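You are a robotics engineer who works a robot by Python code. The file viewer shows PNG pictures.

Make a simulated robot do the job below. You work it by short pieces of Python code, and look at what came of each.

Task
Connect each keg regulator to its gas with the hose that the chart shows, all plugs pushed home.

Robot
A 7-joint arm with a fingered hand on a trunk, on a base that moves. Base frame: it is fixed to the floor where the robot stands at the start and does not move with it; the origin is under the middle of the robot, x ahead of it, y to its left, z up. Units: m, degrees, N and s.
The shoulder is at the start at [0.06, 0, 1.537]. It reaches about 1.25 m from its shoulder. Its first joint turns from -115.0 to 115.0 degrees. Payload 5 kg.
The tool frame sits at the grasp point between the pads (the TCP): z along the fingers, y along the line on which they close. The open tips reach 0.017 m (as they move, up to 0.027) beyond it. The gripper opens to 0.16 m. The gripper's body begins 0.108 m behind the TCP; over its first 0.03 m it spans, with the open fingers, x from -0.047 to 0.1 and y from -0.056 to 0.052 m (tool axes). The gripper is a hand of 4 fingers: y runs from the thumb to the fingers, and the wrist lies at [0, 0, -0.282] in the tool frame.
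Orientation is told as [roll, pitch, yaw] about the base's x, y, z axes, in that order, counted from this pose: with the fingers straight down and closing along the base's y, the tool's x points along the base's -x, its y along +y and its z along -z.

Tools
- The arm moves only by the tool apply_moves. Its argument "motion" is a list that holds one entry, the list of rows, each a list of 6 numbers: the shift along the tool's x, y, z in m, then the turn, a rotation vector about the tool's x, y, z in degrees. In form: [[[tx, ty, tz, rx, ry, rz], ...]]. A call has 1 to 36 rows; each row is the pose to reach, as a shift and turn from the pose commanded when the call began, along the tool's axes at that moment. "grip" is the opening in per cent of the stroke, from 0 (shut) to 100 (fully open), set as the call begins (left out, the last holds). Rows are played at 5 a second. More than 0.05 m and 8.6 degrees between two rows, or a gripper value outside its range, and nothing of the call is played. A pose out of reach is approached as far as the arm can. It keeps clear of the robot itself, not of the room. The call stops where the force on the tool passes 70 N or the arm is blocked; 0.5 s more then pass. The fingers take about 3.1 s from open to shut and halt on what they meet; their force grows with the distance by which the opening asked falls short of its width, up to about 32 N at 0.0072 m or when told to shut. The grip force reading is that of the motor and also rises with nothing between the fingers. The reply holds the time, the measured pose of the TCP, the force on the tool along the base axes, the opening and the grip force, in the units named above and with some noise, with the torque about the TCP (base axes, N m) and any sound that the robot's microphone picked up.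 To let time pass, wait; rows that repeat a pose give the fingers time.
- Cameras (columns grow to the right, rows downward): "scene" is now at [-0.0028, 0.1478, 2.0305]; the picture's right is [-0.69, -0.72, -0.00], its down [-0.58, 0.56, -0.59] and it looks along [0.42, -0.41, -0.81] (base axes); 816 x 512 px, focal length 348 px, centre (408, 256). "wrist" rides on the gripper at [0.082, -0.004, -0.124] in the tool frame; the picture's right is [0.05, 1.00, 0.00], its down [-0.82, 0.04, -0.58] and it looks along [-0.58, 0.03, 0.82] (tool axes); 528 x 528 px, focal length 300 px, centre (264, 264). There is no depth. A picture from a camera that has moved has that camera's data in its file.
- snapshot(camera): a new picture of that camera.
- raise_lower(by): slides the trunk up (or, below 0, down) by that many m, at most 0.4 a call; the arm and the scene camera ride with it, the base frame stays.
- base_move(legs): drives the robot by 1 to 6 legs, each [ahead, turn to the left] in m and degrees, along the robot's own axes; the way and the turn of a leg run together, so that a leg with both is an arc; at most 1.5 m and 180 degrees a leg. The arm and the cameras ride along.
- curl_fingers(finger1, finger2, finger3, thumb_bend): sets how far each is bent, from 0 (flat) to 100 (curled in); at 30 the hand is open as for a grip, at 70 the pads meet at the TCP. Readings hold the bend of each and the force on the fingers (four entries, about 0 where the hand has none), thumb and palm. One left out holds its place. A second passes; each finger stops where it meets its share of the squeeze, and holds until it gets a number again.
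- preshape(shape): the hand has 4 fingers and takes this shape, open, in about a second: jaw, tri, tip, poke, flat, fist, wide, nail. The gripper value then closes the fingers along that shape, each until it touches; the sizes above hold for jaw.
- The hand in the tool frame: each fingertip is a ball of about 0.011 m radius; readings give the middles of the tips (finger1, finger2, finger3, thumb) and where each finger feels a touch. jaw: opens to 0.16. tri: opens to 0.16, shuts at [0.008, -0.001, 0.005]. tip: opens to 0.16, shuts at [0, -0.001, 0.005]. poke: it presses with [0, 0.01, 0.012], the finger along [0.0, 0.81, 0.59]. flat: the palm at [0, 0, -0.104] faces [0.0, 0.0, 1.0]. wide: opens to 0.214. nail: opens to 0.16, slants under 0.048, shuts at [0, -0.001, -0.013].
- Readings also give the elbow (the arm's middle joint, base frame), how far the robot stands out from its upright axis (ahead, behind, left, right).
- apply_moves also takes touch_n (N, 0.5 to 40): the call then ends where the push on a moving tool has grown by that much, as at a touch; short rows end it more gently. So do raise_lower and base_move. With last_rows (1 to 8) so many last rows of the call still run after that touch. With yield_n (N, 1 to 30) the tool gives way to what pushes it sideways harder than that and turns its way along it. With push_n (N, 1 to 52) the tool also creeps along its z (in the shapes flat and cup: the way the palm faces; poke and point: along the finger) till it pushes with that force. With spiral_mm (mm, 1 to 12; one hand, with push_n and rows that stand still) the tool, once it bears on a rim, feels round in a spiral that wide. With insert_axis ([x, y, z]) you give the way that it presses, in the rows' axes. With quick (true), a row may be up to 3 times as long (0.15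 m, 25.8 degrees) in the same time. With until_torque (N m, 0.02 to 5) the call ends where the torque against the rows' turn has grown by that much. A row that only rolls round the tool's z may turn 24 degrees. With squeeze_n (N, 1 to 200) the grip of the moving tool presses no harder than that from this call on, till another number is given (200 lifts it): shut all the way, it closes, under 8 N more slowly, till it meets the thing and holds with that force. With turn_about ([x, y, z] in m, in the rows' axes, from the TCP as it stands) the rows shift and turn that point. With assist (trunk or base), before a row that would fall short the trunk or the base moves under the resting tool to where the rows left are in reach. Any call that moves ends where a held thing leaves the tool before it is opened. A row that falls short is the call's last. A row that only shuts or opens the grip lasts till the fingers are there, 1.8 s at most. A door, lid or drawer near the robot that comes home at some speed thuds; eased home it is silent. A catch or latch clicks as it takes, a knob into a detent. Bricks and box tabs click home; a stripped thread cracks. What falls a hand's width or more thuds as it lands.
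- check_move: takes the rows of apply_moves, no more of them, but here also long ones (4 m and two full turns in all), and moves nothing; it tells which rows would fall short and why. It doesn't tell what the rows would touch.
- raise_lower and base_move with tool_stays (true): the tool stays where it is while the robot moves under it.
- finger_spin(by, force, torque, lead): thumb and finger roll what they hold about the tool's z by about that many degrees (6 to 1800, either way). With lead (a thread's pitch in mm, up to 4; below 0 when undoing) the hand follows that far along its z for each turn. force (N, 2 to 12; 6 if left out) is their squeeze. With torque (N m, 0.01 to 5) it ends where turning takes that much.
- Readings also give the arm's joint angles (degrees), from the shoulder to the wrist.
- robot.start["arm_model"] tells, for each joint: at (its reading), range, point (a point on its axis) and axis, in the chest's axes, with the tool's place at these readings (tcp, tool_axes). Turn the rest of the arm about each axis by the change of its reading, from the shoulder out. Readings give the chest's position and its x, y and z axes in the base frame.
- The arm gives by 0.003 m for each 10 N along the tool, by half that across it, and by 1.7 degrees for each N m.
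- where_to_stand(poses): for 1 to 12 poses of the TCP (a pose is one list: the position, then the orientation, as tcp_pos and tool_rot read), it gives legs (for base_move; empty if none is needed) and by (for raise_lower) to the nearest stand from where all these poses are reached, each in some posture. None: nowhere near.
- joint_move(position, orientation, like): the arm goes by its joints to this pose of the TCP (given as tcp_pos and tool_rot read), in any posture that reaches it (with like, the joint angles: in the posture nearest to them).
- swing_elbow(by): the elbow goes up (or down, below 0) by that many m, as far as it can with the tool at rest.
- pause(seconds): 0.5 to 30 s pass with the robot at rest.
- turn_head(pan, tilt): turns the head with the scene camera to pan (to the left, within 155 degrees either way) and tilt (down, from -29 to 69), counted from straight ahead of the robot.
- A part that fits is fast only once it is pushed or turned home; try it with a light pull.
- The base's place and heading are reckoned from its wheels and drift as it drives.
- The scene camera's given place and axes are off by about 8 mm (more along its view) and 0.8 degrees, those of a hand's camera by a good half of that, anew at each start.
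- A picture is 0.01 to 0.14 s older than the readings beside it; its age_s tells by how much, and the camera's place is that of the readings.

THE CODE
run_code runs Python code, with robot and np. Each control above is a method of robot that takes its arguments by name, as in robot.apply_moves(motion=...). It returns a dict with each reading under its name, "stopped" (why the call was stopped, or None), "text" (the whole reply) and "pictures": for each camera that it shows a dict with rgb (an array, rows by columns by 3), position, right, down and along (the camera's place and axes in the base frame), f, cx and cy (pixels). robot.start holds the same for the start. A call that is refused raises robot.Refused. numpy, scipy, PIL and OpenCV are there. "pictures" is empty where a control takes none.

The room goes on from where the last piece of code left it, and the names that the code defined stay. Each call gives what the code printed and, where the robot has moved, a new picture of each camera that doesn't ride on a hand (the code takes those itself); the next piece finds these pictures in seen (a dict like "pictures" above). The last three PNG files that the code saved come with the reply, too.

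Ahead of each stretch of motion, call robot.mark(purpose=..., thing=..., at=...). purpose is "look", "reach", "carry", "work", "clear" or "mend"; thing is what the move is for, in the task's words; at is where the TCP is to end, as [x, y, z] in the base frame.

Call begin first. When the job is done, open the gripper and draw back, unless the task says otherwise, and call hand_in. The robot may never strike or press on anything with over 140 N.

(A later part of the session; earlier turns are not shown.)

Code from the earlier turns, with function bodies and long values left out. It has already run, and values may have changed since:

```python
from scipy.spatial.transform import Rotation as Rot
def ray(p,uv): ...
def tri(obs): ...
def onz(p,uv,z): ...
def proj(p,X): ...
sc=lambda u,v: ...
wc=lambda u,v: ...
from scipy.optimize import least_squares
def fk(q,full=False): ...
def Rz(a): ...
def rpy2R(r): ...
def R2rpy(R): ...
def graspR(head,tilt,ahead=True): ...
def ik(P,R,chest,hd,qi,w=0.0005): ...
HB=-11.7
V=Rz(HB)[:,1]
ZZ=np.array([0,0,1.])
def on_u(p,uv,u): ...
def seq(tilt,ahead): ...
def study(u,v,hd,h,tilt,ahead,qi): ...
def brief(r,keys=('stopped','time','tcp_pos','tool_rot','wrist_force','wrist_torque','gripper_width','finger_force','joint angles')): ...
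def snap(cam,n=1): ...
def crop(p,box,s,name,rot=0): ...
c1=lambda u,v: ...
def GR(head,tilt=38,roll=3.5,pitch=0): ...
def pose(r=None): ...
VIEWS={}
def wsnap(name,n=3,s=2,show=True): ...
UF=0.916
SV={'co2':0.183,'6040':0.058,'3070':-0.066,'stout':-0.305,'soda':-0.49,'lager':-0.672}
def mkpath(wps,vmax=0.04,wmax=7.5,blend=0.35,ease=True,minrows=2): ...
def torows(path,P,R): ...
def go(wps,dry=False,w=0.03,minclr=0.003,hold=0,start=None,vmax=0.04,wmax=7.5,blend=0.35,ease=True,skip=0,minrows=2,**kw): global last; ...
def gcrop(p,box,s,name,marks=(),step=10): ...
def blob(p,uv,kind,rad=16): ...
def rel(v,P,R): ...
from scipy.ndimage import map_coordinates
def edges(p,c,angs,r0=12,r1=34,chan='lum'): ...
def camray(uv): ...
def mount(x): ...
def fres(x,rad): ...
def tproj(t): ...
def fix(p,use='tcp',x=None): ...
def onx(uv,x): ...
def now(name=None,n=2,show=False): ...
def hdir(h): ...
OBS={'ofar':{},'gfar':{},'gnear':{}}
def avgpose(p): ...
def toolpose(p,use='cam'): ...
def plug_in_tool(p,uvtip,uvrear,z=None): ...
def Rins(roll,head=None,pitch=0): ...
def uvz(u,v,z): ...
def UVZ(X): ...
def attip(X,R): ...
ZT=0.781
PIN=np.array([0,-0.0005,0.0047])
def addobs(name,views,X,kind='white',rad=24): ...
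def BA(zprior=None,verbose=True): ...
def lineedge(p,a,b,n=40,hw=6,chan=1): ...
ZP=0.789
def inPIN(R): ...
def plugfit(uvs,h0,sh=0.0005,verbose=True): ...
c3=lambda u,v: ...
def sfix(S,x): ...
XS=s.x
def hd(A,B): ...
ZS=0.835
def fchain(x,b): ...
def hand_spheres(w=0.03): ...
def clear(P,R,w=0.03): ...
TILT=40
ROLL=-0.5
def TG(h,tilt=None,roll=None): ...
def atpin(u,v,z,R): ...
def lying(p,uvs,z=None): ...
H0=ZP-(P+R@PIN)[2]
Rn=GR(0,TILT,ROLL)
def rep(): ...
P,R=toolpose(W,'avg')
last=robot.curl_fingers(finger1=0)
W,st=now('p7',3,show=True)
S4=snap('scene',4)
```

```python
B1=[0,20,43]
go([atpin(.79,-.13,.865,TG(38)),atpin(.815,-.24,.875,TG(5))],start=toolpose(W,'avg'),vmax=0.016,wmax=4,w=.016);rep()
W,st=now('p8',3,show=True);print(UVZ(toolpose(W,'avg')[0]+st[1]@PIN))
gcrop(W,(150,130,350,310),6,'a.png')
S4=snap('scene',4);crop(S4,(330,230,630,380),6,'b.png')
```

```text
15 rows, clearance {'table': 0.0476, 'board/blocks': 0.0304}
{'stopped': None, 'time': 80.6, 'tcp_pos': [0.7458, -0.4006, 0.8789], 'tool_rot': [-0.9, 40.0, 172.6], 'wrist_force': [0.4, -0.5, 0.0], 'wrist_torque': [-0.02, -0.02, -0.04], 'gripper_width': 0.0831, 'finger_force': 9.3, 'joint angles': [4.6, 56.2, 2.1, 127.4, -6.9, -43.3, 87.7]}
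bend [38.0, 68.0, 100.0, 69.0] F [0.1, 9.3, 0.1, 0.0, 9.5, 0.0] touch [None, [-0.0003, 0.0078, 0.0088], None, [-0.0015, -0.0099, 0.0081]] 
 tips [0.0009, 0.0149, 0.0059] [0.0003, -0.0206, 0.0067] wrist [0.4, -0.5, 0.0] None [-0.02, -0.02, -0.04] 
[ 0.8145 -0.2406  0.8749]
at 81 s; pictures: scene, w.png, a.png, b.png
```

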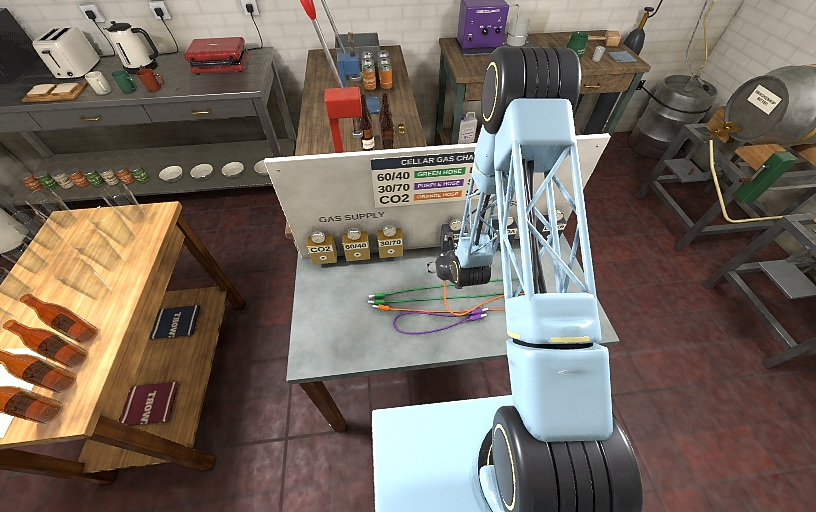

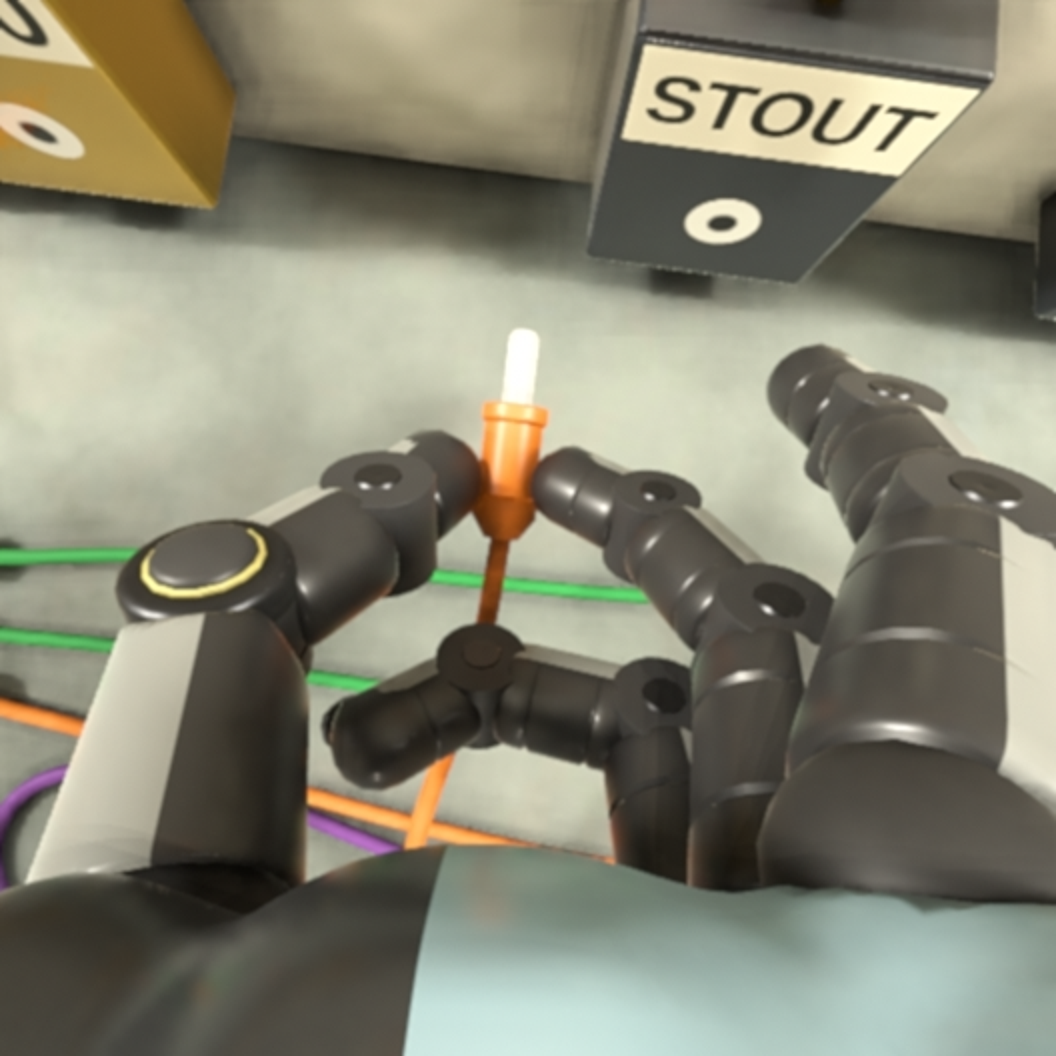

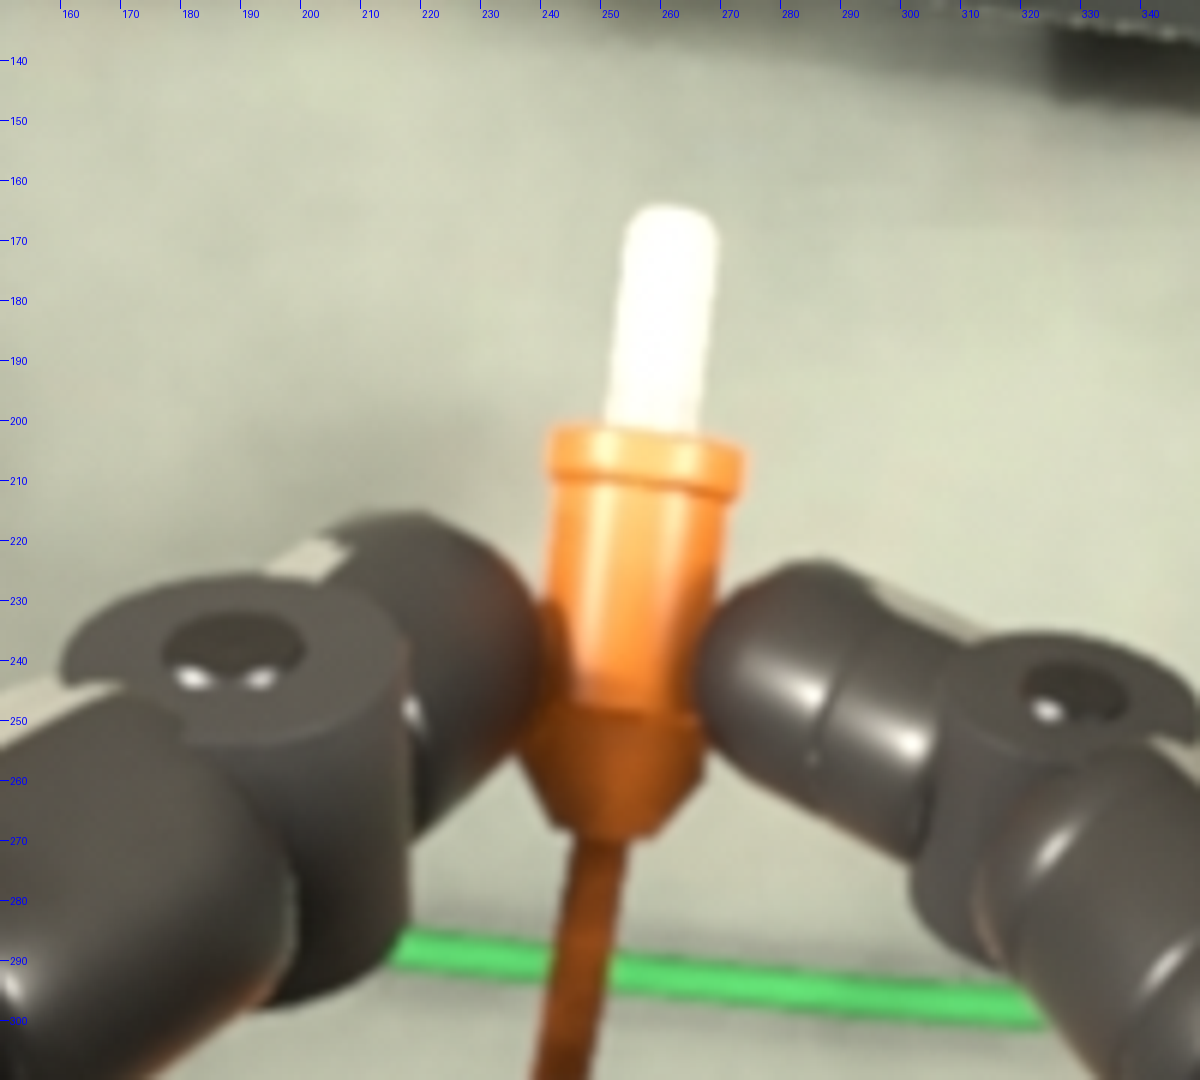

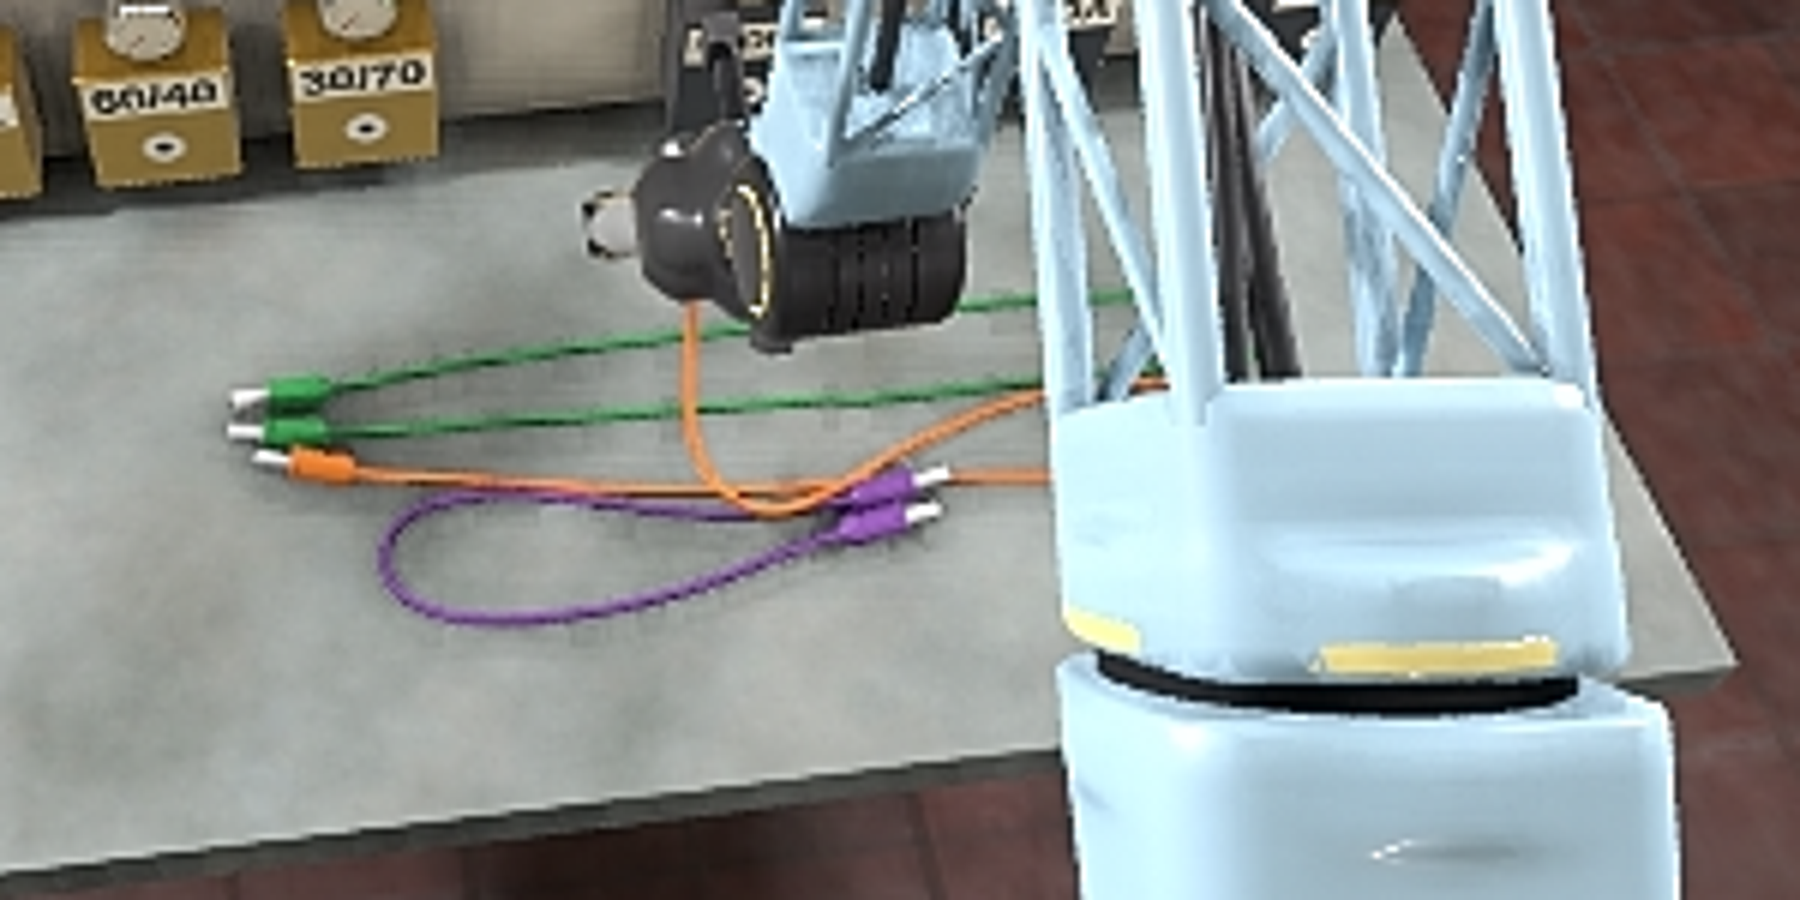

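```python
OBS['stout']={'s3':(390.8,114.3),'p8':blob(W,(361,111),'dark',10)[0]};OBS['3070']['p8']=blob(W,(19,66),'dark',10)[0]
OBS['3070']['p7']=blob(VIEWS['p7'],(452,102),'dark',12)[0];OBS['6040']['p2']=blob(VIEWS['p2'],(242,81),'dark',14)[0]
xm,Xs=BA(0.789);XM=xm.copy();C,Rc=mount(XM)
H0=-0.004
TIPt,AXt=plugfit([(262,164.2),(257.3,209.8),(249.8,269.8)],H0)
def Rins(roll=0,head=0,pitch=0):
    R=GR(HB+head,TILT,roll);tgt=hdir(HB+head)*np.cos(np.radians(pitch))+ZZ*np.sin(np.radians(pitch))
    a=R@AXt;ax=np.cross(a,tgt)
    return Rot.from_rotvec(ax/max(np.linalg.norm(ax),1e-9)*np.arcsin(np.linalg.norm(ax))).as_matrix()@R
B1=[0,20,38]
go([atpin(.815,-.40,.872,TG(-4)),attip(uvz(UF-.05,-.482,ZS+.008),Rins())],start=toolpose(W,'avg'),vmax=0.016,wmax=4,w=.016,hold=1);rep()
W,st=now('p9',3,show=True);print(UVZ(toolpose(W,'avg')[0]+st[1]@PIN))
gcrop(W,(170,70,350,290),5,'a.png')
S4=snap('scene',4);crop(S4,(330,230,630,380),6,'b.png')
```

```text
cost 52.5 n 110 mount [-0.0014  0.0045 -0.0039] [ 0.0794  0.2179 -0.6086] radii [0.0101 0.013 ]
   ofar [0.7531 0.1199 0.7896]
   gfar [0.7776 0.0153 0.7888]
   gnear [0.739  0.0164 0.7895]
   ofar2 [0.7517 0.1177 0.7893]
   onear2 [0.7125 0.1234 0.7898]
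   co2 [0.9333 0.1857 0.8116]
   6040 [0.9137 0.0509 0.8371]
   3070 [ 0.9158 -0.069   0.8362]
   stout [ 0.9208 -0.2996  0.8338]
plug fwd,left,up [ 0.0046 -0.0003 -0.0044] yaw,pitch [-3.6006  1.9107] res [ 1.  -0.2 -1.6 -0.9  0.7  1.1 -0.7  0.1]
18 rows, clearance {'table': 0.0535, 'board/blocks': 0.0538}
{'stopped': None, 'time': 84.5, 'tcp_pos': [0.7091, -0.6388, 0.8509], 'tool_rot': [0.0, 38.2, 171.8], 'wrist_force': [0.7, 0.6, 0.0], 'wrist_torque': [0.0, 0.03, -0.04], 'gripper_width': 0.0834, 'finger_force': 9.0, 'joint angles': [28.8, 59.7, 0.4, 115.4, -35.9, -34.0, 94.2]}
bend [38.0, 68.0, 100.0, 69.0] F [0.0, 8.8, 0.0, 0.0, 8.9, 0.0] touch [None, [-0.0005, 0.0069, 0.0083], None, [-0.002, -0.01, 0.0092]] 
 tips [0.0009, 0.0149, 0.0059] [0.0003, -0.0206, 0.0067] wrist [0.7, 0.6, 0.0] None [0.0, 0.03, -0.04] 
[ 0.8261 -0.4811  0.8473]
at 89 s; pictures: scene, w.png, a.png, b.png
```

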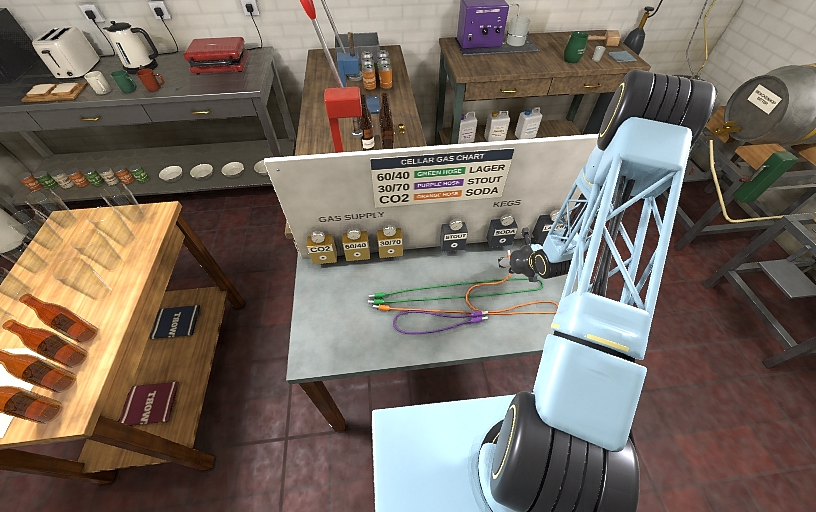

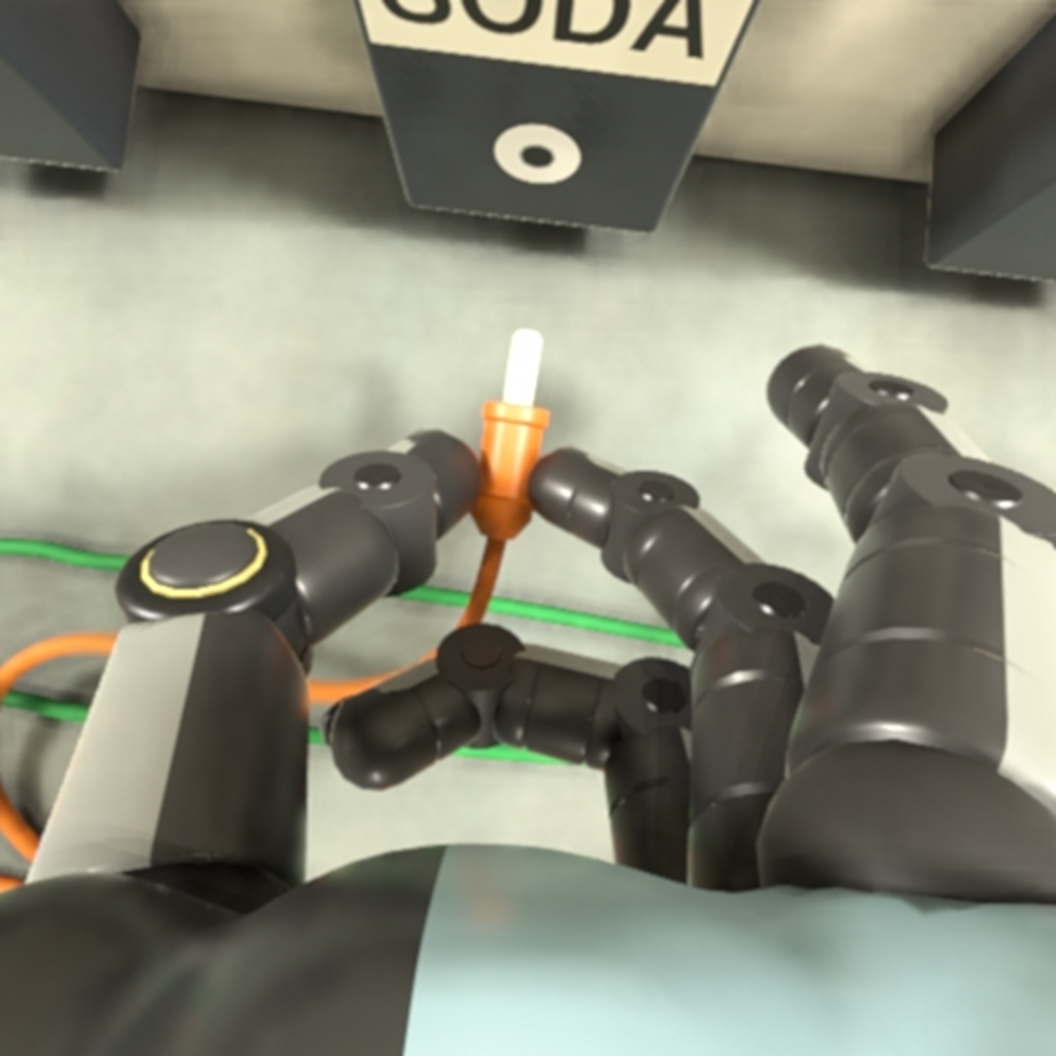

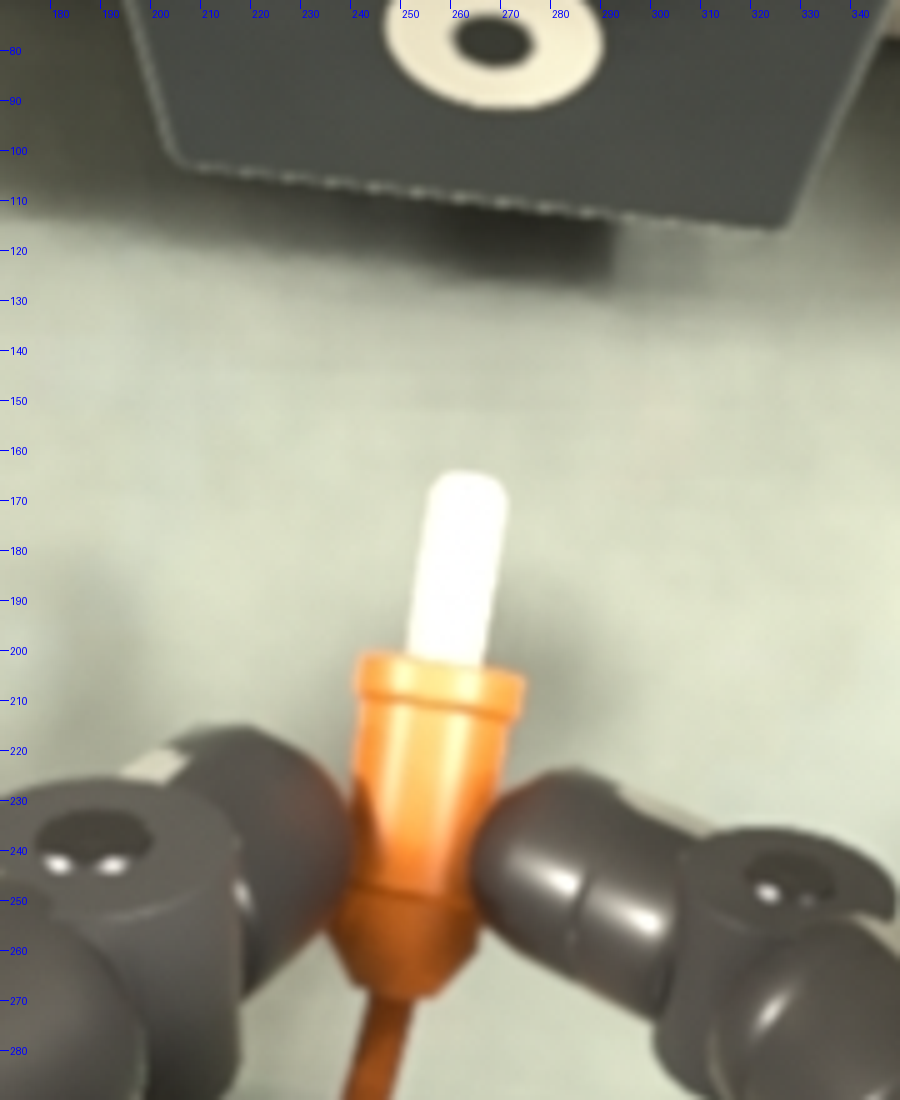

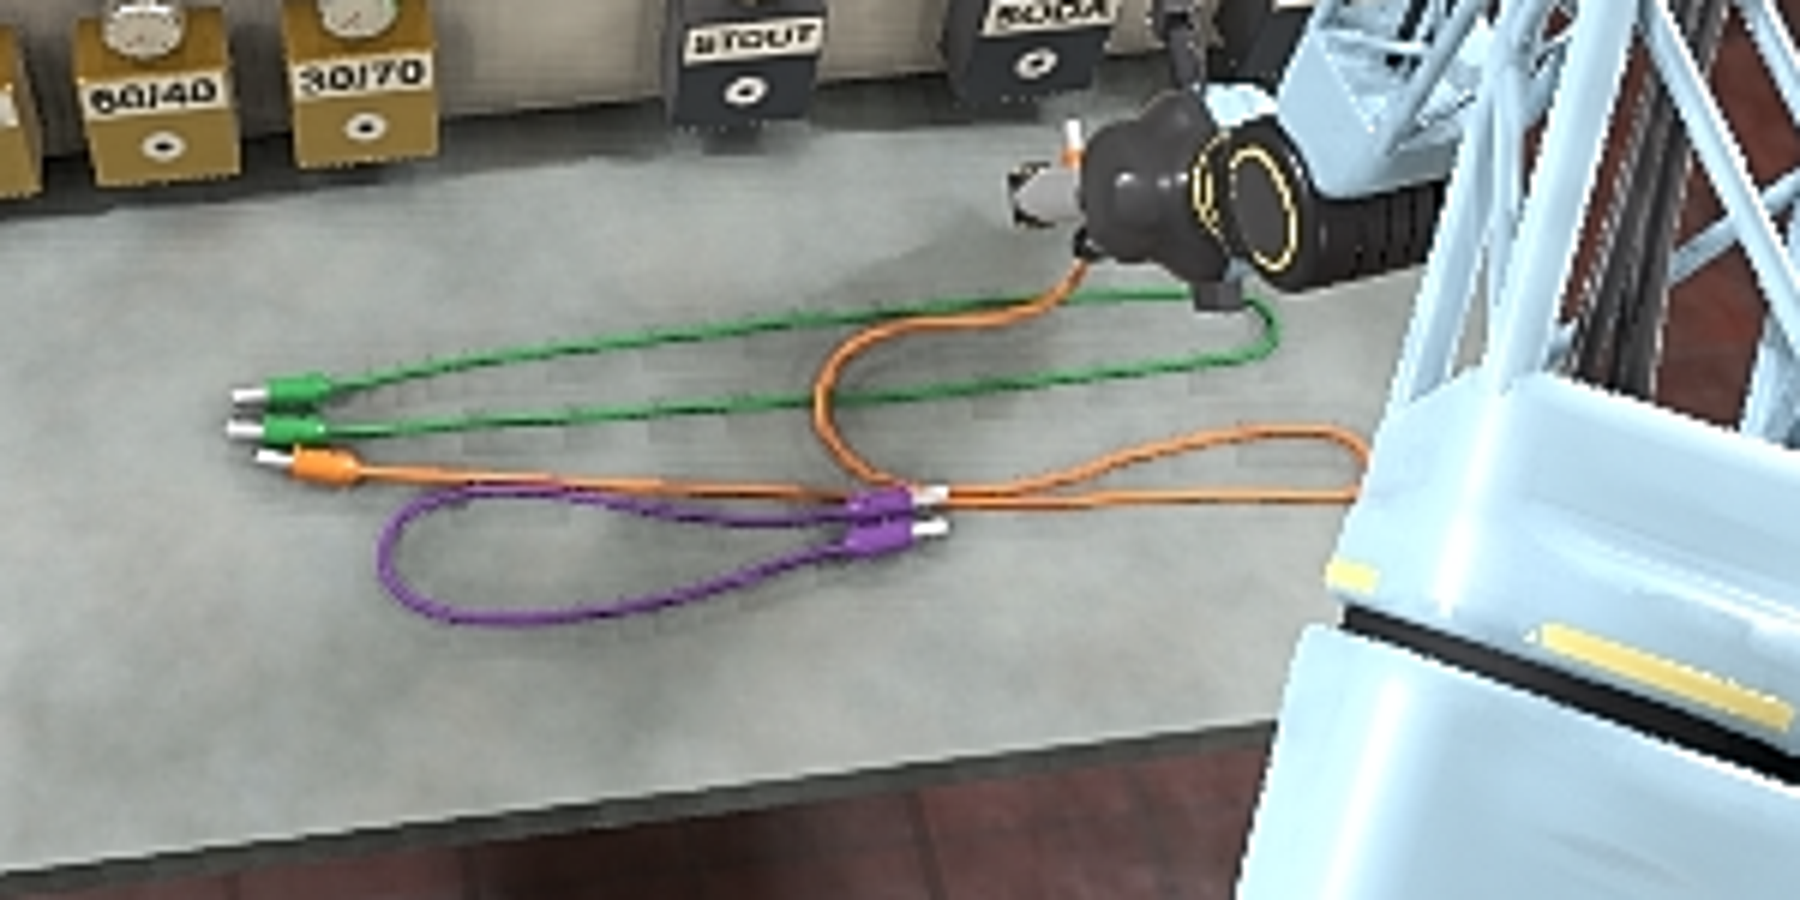

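```python
def ringfit(p,uv,D=None,z=None,u=None,arc=(0,360)):
    f_=fix(p,'avg');g=p['rgb'][...,2].astype(float)
    X=onz(f_,uv,ZS);D0=0.0255
    for it in range(3):
        c=proj(f_,X);E=[]
        for an in np.radians(np.arange(arc[0],arc[1],10)):
            e=proj(f_,X+D0/2*(np.cos(an)*V+np.sin(an)*ZZ));tt=np.arange(.72,1.28,.004);pts=c+np.outer(tt,e-c)
            if pts.min()<1 or pts.max()>526:continue
            v=map_coordinates(g,[pts[:,1]-.5,pts[:,0]-.5],order=3);dv=np.maximum(-np.gradient(v),0)**3
            E.append(c+(e-c)*np.sum(tt*dv)/dv.sum())
        def f(x):
            o=[np.linalg.norm(on_u(f_,e,x[0])-uvz(*x[:3]))-x[3]/2 for e in E]
            k=[x[3]-D] if D else([x[2]-z] if z else [x[0]-u])
            return np.r_[o,np.array(k)*30]*1000
        s=least_squares(f,np.r_[UVZ(X),D0],x_scale=.001,loss='soft_l1',f_scale=.2);X=uvz(*s.x[:3]);D0=s.x[3]
    return X,D0,np.std(s.fun[:-1])
for v,uv,u in [('c0',(359.8,54.8),.9145),('p1',(388,152),.916),('p7',(452,102),.916),('p2',(242,81),.9145),('s3',(390.8,114.3),.919),('p8',(361,111),.919),('p9',(268.5,78),.92)]:
    X,D_,e=ringfit(VIEWS[v],uv,z=.8355);print(v,UVZ(X),round(D_,5),round(e,3))
TIPt,AXt=plugfit([(263.8,164),(257.8,210),(249.3,269.6)],H0)
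P,R=toolpose(W,'avg');print('tip',UVZ(P+R@TIPt),'axis',UVZ(R@AXt))
Wf=fix(W,'avg');a=onz(Wf,(207,103.3),.8074);b=onz(Wf,(326,115.8),.8074);print(UVZ(a),UVZ(b),hd(a,b))
a=onz(Wf,(71,44),ZT);b=onz(Wf,(462,91),ZT);print(UVZ(a),UVZ(b),hd(a,b))
```

```text
c0 [0.9148 0.0516 0.8355] 0.0249 0.196
p1 [ 0.917  -0.0693  0.8355] 0.02471 0.095
p7 [ 0.9178 -0.0677  0.8355] 0.02469 0.095
p2 [0.9145 0.0524 0.8355] 0.02485 0.223
s3 [ 0.9194 -0.2992  0.8355] 0.02474 0.062
p8 [ 0.9201 -0.2994  0.8355] 0.02483 0.077
p9 [ 0.9228 -0.4788  0.8355] 0.02481 0.111
plug fwd,left,up [ 0.0047 -0.0003 -0.0044] yaw,pitch [-4.8509  2.9085] res [ 0.8 -0.3 -1.2 -0.9  0.5  1.2 -0.8  0.2]
tip [ 0.8686 -0.482   0.8435] axis [ 0.9996 -0.022   0.02  ]
[ 0.9195 -0.4396  0.8074] [ 0.9217 -0.5191  0.8074] 91.6
[ 0.9663 -0.3281  0.781 ] [ 0.9712 -0.6277  0.781 ] 90.9
at 89 s; pictures: none, as the robot has not moved
```

```python
HI=0.9;DI=hdir(HB+HI);UF=0.918
SK=uvz(.9228,-.4788,.835)
robot.mark(purpose='carry',thing='orange hose plug to SODA regulator',at=[float(x) for x in attip(SK,Rins(0,HI))[0]])
go([attip(SK-0.02*DI+0.001*ZZ,Rins(0,HI)),attip(SK-0.006*DI,Rins(0,HI))],start=(P,R),vmax=0.009,w=.016,hold=1);rep()
W,st=now('p10',3,show=False);P,R=toolpose(W,'avg');print('tip',UVZ(P+R@TIPt),'axis',UVZ(R@AXt))
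gcrop(W,(200,110,330,290),6,'a.png',marks=[tuple(proj(fix(W,'avg'),SK)),tuple(tproj(TIPt))])
```

```text
9 rows, clearance {'table': 0.0456, 'board/blocks': 0.0145}
{'stopped': None, 'time': 91.3, 'tcp_pos': [0.7557, -0.6486, 0.8442], 'tool_rot': [0.1, 36.9, 174.1], 'wrist_force': [0.0, 0.5, 0.2], 'wrist_torque': [-0.01, -0.02, -0.03], 'gripper_width': 0.0834, 'finger_force': 6.8, 'joint angles': [29.0, 61.3, 3.2, 108.1, -40.2, -26.8, 97.6]}
bend [38.0, 69.0, 100.0, 69.0] F [0.1, 7.0, 0.1, 0.0, 6.9, 0.0] touch [None, [-0.0003, 0.0053, 0.0084], None, [-0.0018, -0.0098, 0.0103]] 
 tips [0.0003, 0.0129, 0.0044] [0.0003, -0.0206, 0.0067] wrist [0.0, 0.5, 0.2] None [-0.01, -0.02, -0.03] 
tip [ 0.9171 -0.4796  0.8363] axis [ 0.9999  0.0163 -0.0013]
at 93 s; pictures: scene, a.png
```

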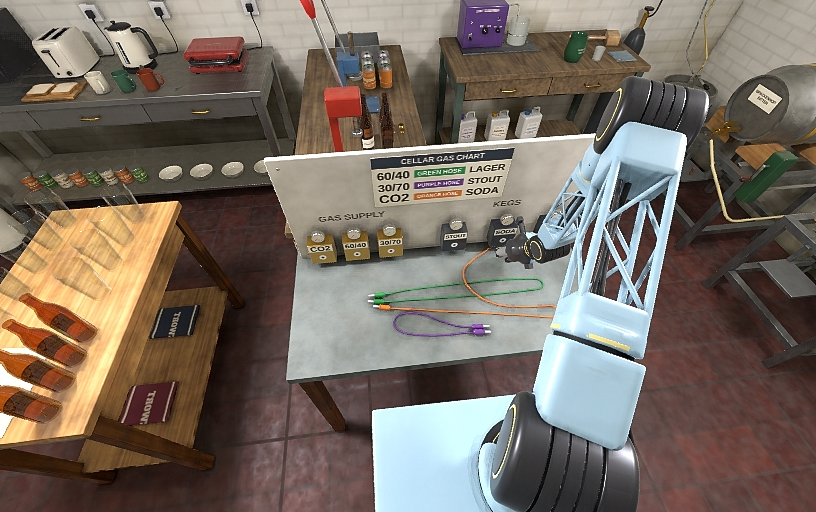

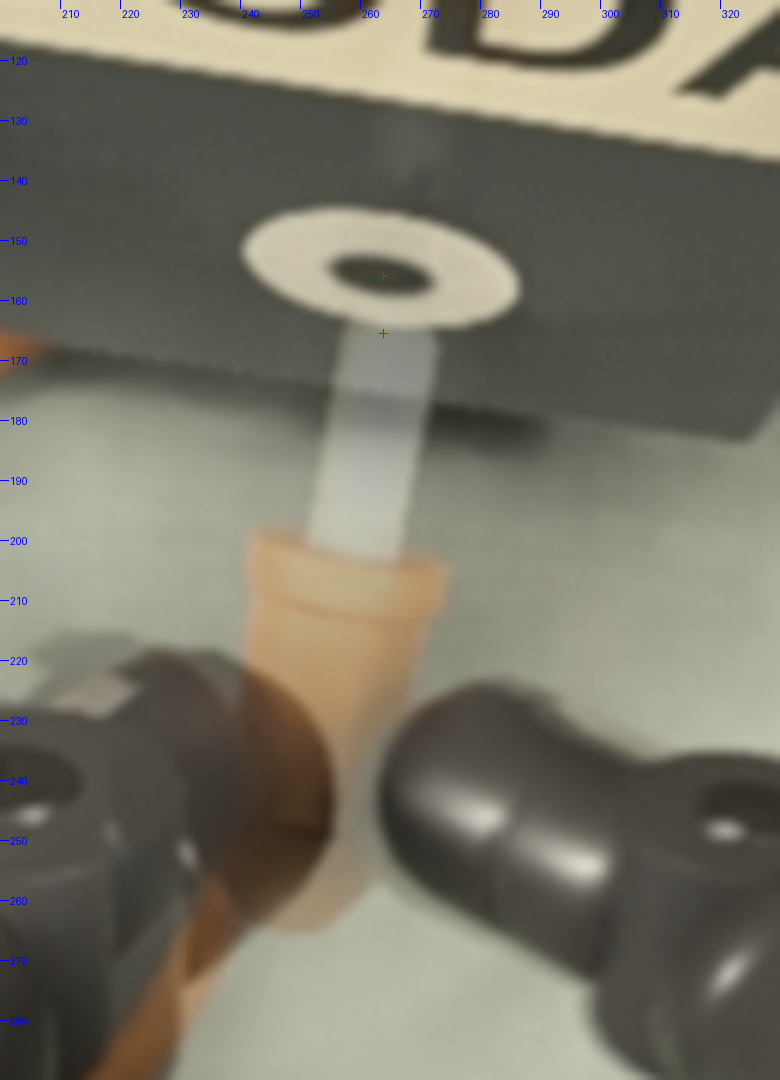

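```python
last=robot.pause(seconds=0.5);print(last['text'])
W,st=now('q0',2,show=True)
S4=snap('scene',4);crop(S4,(350,220,600,360),7,'b.png')
```

```text
time: 94.1
tcp_pos: [0.7554, -0.6487, 0.8442]
tool_rot: [0.1, 37.0, 174.1]
wrist_force: [-0.1, 0.7, -0.2]
mean force: [0.01, -0.01, 0.47]
wrist_torque: [-0.03, 0.0, 0.01]
gripper_width: 0.1278
finger_force: 0.1
shape: fingers
bend: [0.0, 68.0, 100.0, 70.0]
finger forces: [0.1, 0.0, 0.1, 0.0, 0.0, 0.1]
fingertips: [[0.0296, 0.1258, -0.0159], [-0.0001, 0.0143, 0.0065], [-0.0302, -0.0254, -0.053], [-0.0006, -0.012, 0.0039]]
joint angles: [29.0, 61.3, 3.1, 108.2, -40.2, -26.8, 97.6]
elbow: [0.4752, -0.5701, 1.5119]
trunk travel left (down, up): [-0.669, 0.321]
robot x, y, heading: [0.069, -0.2527, -11.8]
stands out: [0.798, 0.31, 0.35, 0.383]
chest position: [0.0676, -0.2562, 1.3129]
chest axes: [[0.9786, -0.2059, -0.0001], [0.2059, 0.9786, 0.0001], [0.0001, -0.0001, 1.0]]
head pan, tilt: [-5.1, 52.0]
stops so far: 1, the hardest at 79 N
at 94 s; pictures: scene, w.png, b.png
```

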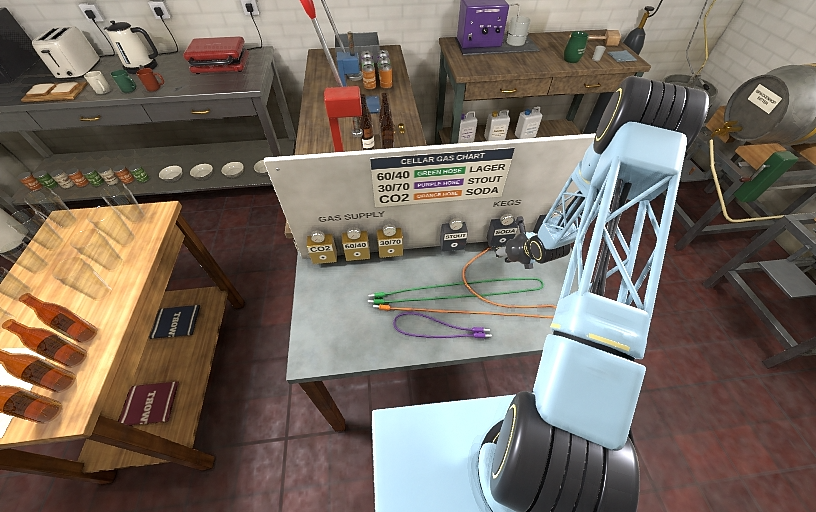

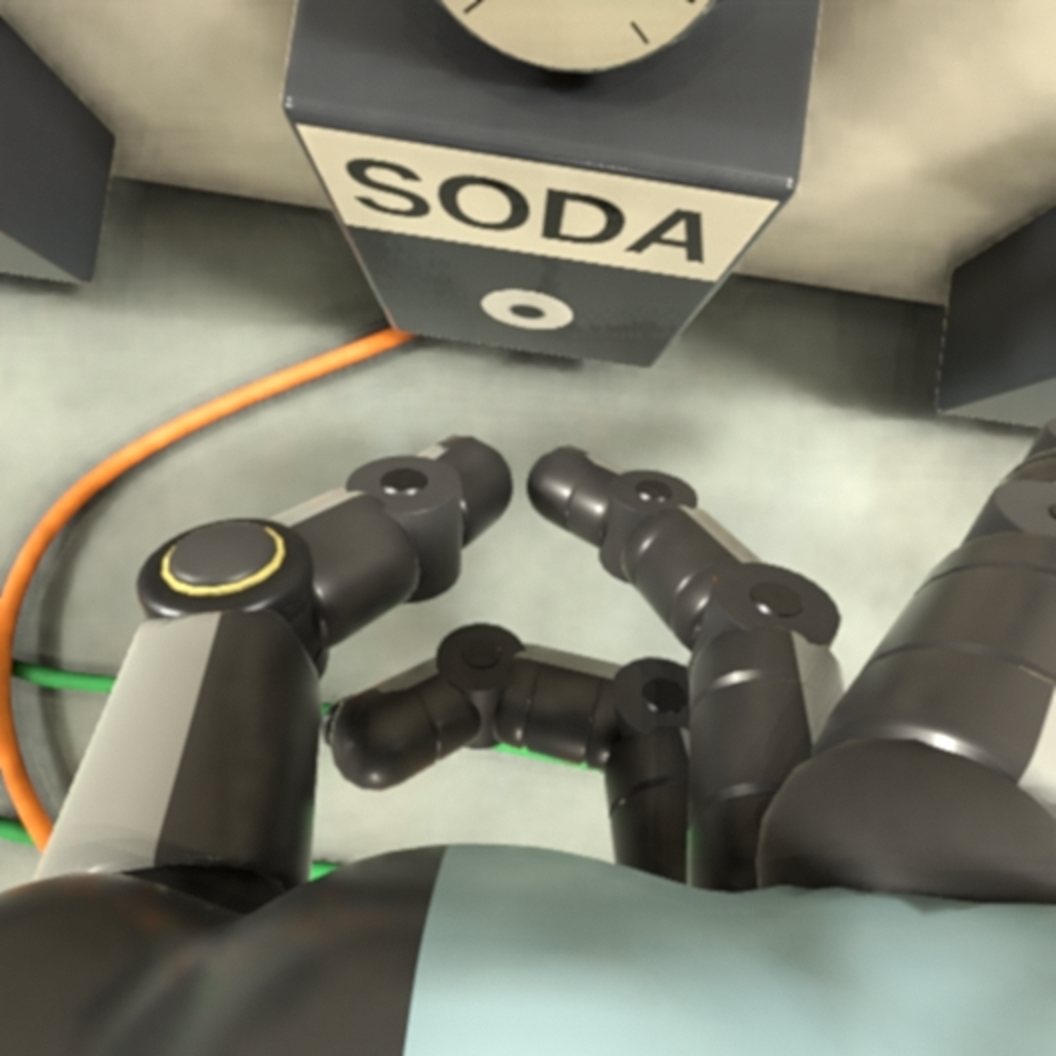

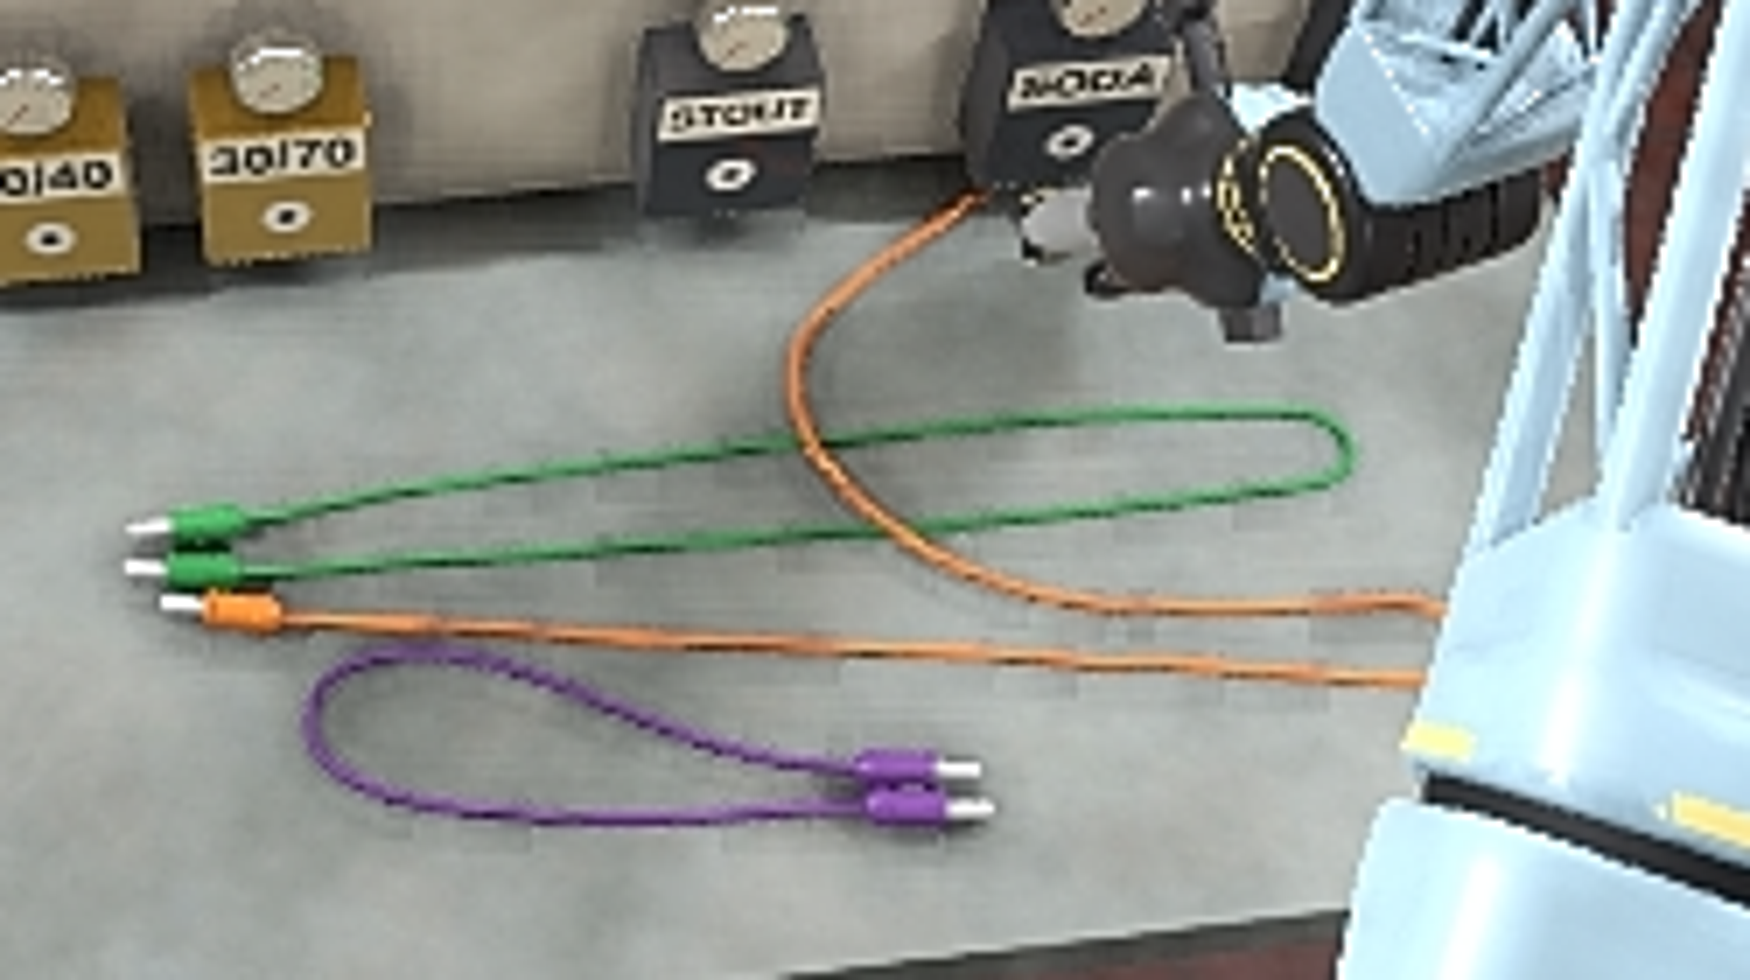

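```python
Wf=fix(W,'avg');S4f=sfix(S4,XS)
c4=lambda u,v:(350+u/7,220+v/7)
trk=[(205,166),(150,187),(100,209),(50,241),(20,272),(4,310),(3,370),(20,415)]
for uv in trk:print(uv,UVZ(onz(Wf,uv,ZT+.003)),UVZ(onz(Wf,uv,ZT+.012)))
print('scene');
for uv in [(975,203),(900,252),(830,305),(795,370),(810,450),(880,520),(1000,585),(1150,607),(1400,603),(1400,682),(700,445),(1000,420),(1300,412),(1350,450)]:print(uv,UVZ(onz(S4f,c4(*uv),ZT+.003)))
print('green far',[UVZ(onz(Wf,uv,ZT+.003)) for uv in[(10,338),(50,342),(260,376),(295,381)]])
print('green far p9',[UVZ(onz(fix(VIEWS['p9'],'avg'),uv,ZT+.003)) for uv in[(10,274),(55,281),(215,298),(330,318)]])
OBS['soda']={'p9':(268.5,78.1),'q0':blob(W,(263,156),'dark',10)[0]};print(OBS['soda'])
X,D_,e=ringfit(W,OBS['soda']['q0'],z=.836);print(UVZ(X),D_,e)
xm,Xs=BA(0.789);XM=xm.copy();C,Rc=mount(XM)
```

```text
(205, 166) [ 0.9288 -0.4376  0.784 ] [ 0.9258 -0.4395  0.793 ]
(150, 187) [ 0.9078 -0.4021  0.784 ] [ 0.9057 -0.4056  0.793 ]
(100, 209) [ 0.887  -0.3708  0.784 ] [ 0.8858 -0.3756  0.793 ]
(50, 241) [ 0.8597 -0.3412  0.784 ] [ 0.8597 -0.3472  0.793 ]
(20, 272) [ 0.8356 -0.3251  0.784 ] [ 0.8366 -0.3318  0.793 ]
(4, 310) [ 0.8085 -0.3192  0.784 ] [ 0.8107 -0.3261  0.793 ]
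(3, 370) [ 0.7686 -0.3257  0.784 ] [ 0.7725 -0.3324  0.793 ]
(20, 415) [ 0.7406 -0.342   0.784 ] [ 0.7456 -0.348   0.793 ]
scene
(975, 203) [ 0.9208 -0.4418  0.784 ]
(900, 252) [ 0.8927 -0.3935  0.784 ]
(830, 305) [ 0.8627 -0.3486  0.784 ]
(795, 370) [ 0.8241 -0.3215  0.784 ]
(810, 450) [ 0.7752 -0.3186  0.784 ]
(880, 520) [ 0.7311 -0.3439  0.784 ]
(1000, 585) [ 0.6885 -0.3929  0.784 ]
(1150, 607) [ 0.6683 -0.4611  0.784 ]
(1400, 603) [ 0.6564 -0.5809  0.784 ]
(1400, 682) [ 0.6158 -0.5656  0.784 ]
(700, 445) [ 0.7846 -0.2643  0.784 ]
(1000, 420) [ 0.7817 -0.4181  0.784 ]
(1300, 412) [ 0.7686 -0.5706  0.784 ]
(1350, 450) [ 0.7435 -0.5877  0.784 ]
green far [array([ 0.7905, -0.3264,  0.784 ]), array([ 0.7916, -0.3531,  0.784 ]), array([ 0.789 , -0.4985,  0.784 ]), array([ 0.789 , -0.5233,  0.784 ])]
green far p9 [array([ 0.7918, -0.3132,  0.784 ]), array([ 0.7905, -0.3446,  0.784 ]), array([ 0.7911, -0.4577,  0.784 ]), array([ 0.786 , -0.5419,  0.784 ])]
{'p9': (268.5, 78.1), 'q0': array([263.6305, 155.8786])}
[ 0.9225 -0.4786  0.836 ] 0.02498809010052573 0.20156043798779816
cost 52.5 n 111 mount [-0.0014  0.0045 -0.0039] [ 0.0799  0.2174 -0.6099] radii [0.0101 0.013 ]
   ofar [0.7531 0.1199 0.7896]
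   gfar [0.7776 0.0153 0.7888]
   gnear [0.739  0.0164 0.7895]
   ofar2 [0.7517 0.1177 0.7893]
   onear2 [0.7125 0.1234 0.7898]
   co2 [0.9333 0.1857 0.8115]
   6040 [0.9137 0.0509 0.8371]
   3070 [ 0.9158 -0.069   0.8362]
   stout [ 0.9208 -0.2996  0.8338]
   soda [ 0.9221 -0.4788  0.8364]
at 94 s; pictures: none, as the robot has not moved
```

```python
ZS=0.836;SV.update({'stout':-0.2995,'soda':-0.4787,'lager':-0.659});B1=[0]
robot.mark(purpose='mend',thing='orange hose',at=[float(x) for x in uvz(.872,-.357,.797)])
last=robot.curl_fingers(finger2=64,thumb_bend=64)
go([atpin(.86,-.44,.845,TG(-15)),atpin(.866,-.365,.835,TG(-42)),atpin(.872,-.357,.812,TG(-47))],start=toolpose(W,'avg'),vmax=0.018,wmax=5,w=.024,squeeze_n=13);rep()
W,st=now('q1',1,show=True);P,R=toolpose(W,'avg');print(UVZ(P+R@PIN))
```

```text
13 rows, clearance {'table': 0.0178, 'board/blocks': 0.0165}
{'stopped': None, 'time': 98.1, 'tcp_pos': [0.778, -0.5239, 0.8149], 'tool_rot': [-0.5, 40.1, 121.3], 'wrist_force': [-0.1, -0.4, -0.6], 'wrist_torque': [-0.03, -0.03, 0.0], 'gripper_width': 0.1422, 'finger_force': 0.1, 'joint angles': [-13.0, 66.3, -13.2, 108.7, 49.5, -27.1, 96.4]}
bend [0.0, 64.0, 100.0, 64.0] F [0.0, 0.0, 0.0, 0.0, 0.0, 0.0] touch None 
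 tips [0.0003, 0.022, 0.0071] [0.0, -0.0251, 0.0039] wrist [-0.1, -0.4, -0.6] None [-0.03, -0.03, 0.0] 
[ 0.8708 -0.357   0.8116]
at 98 s; pictures: scene, w.png
```

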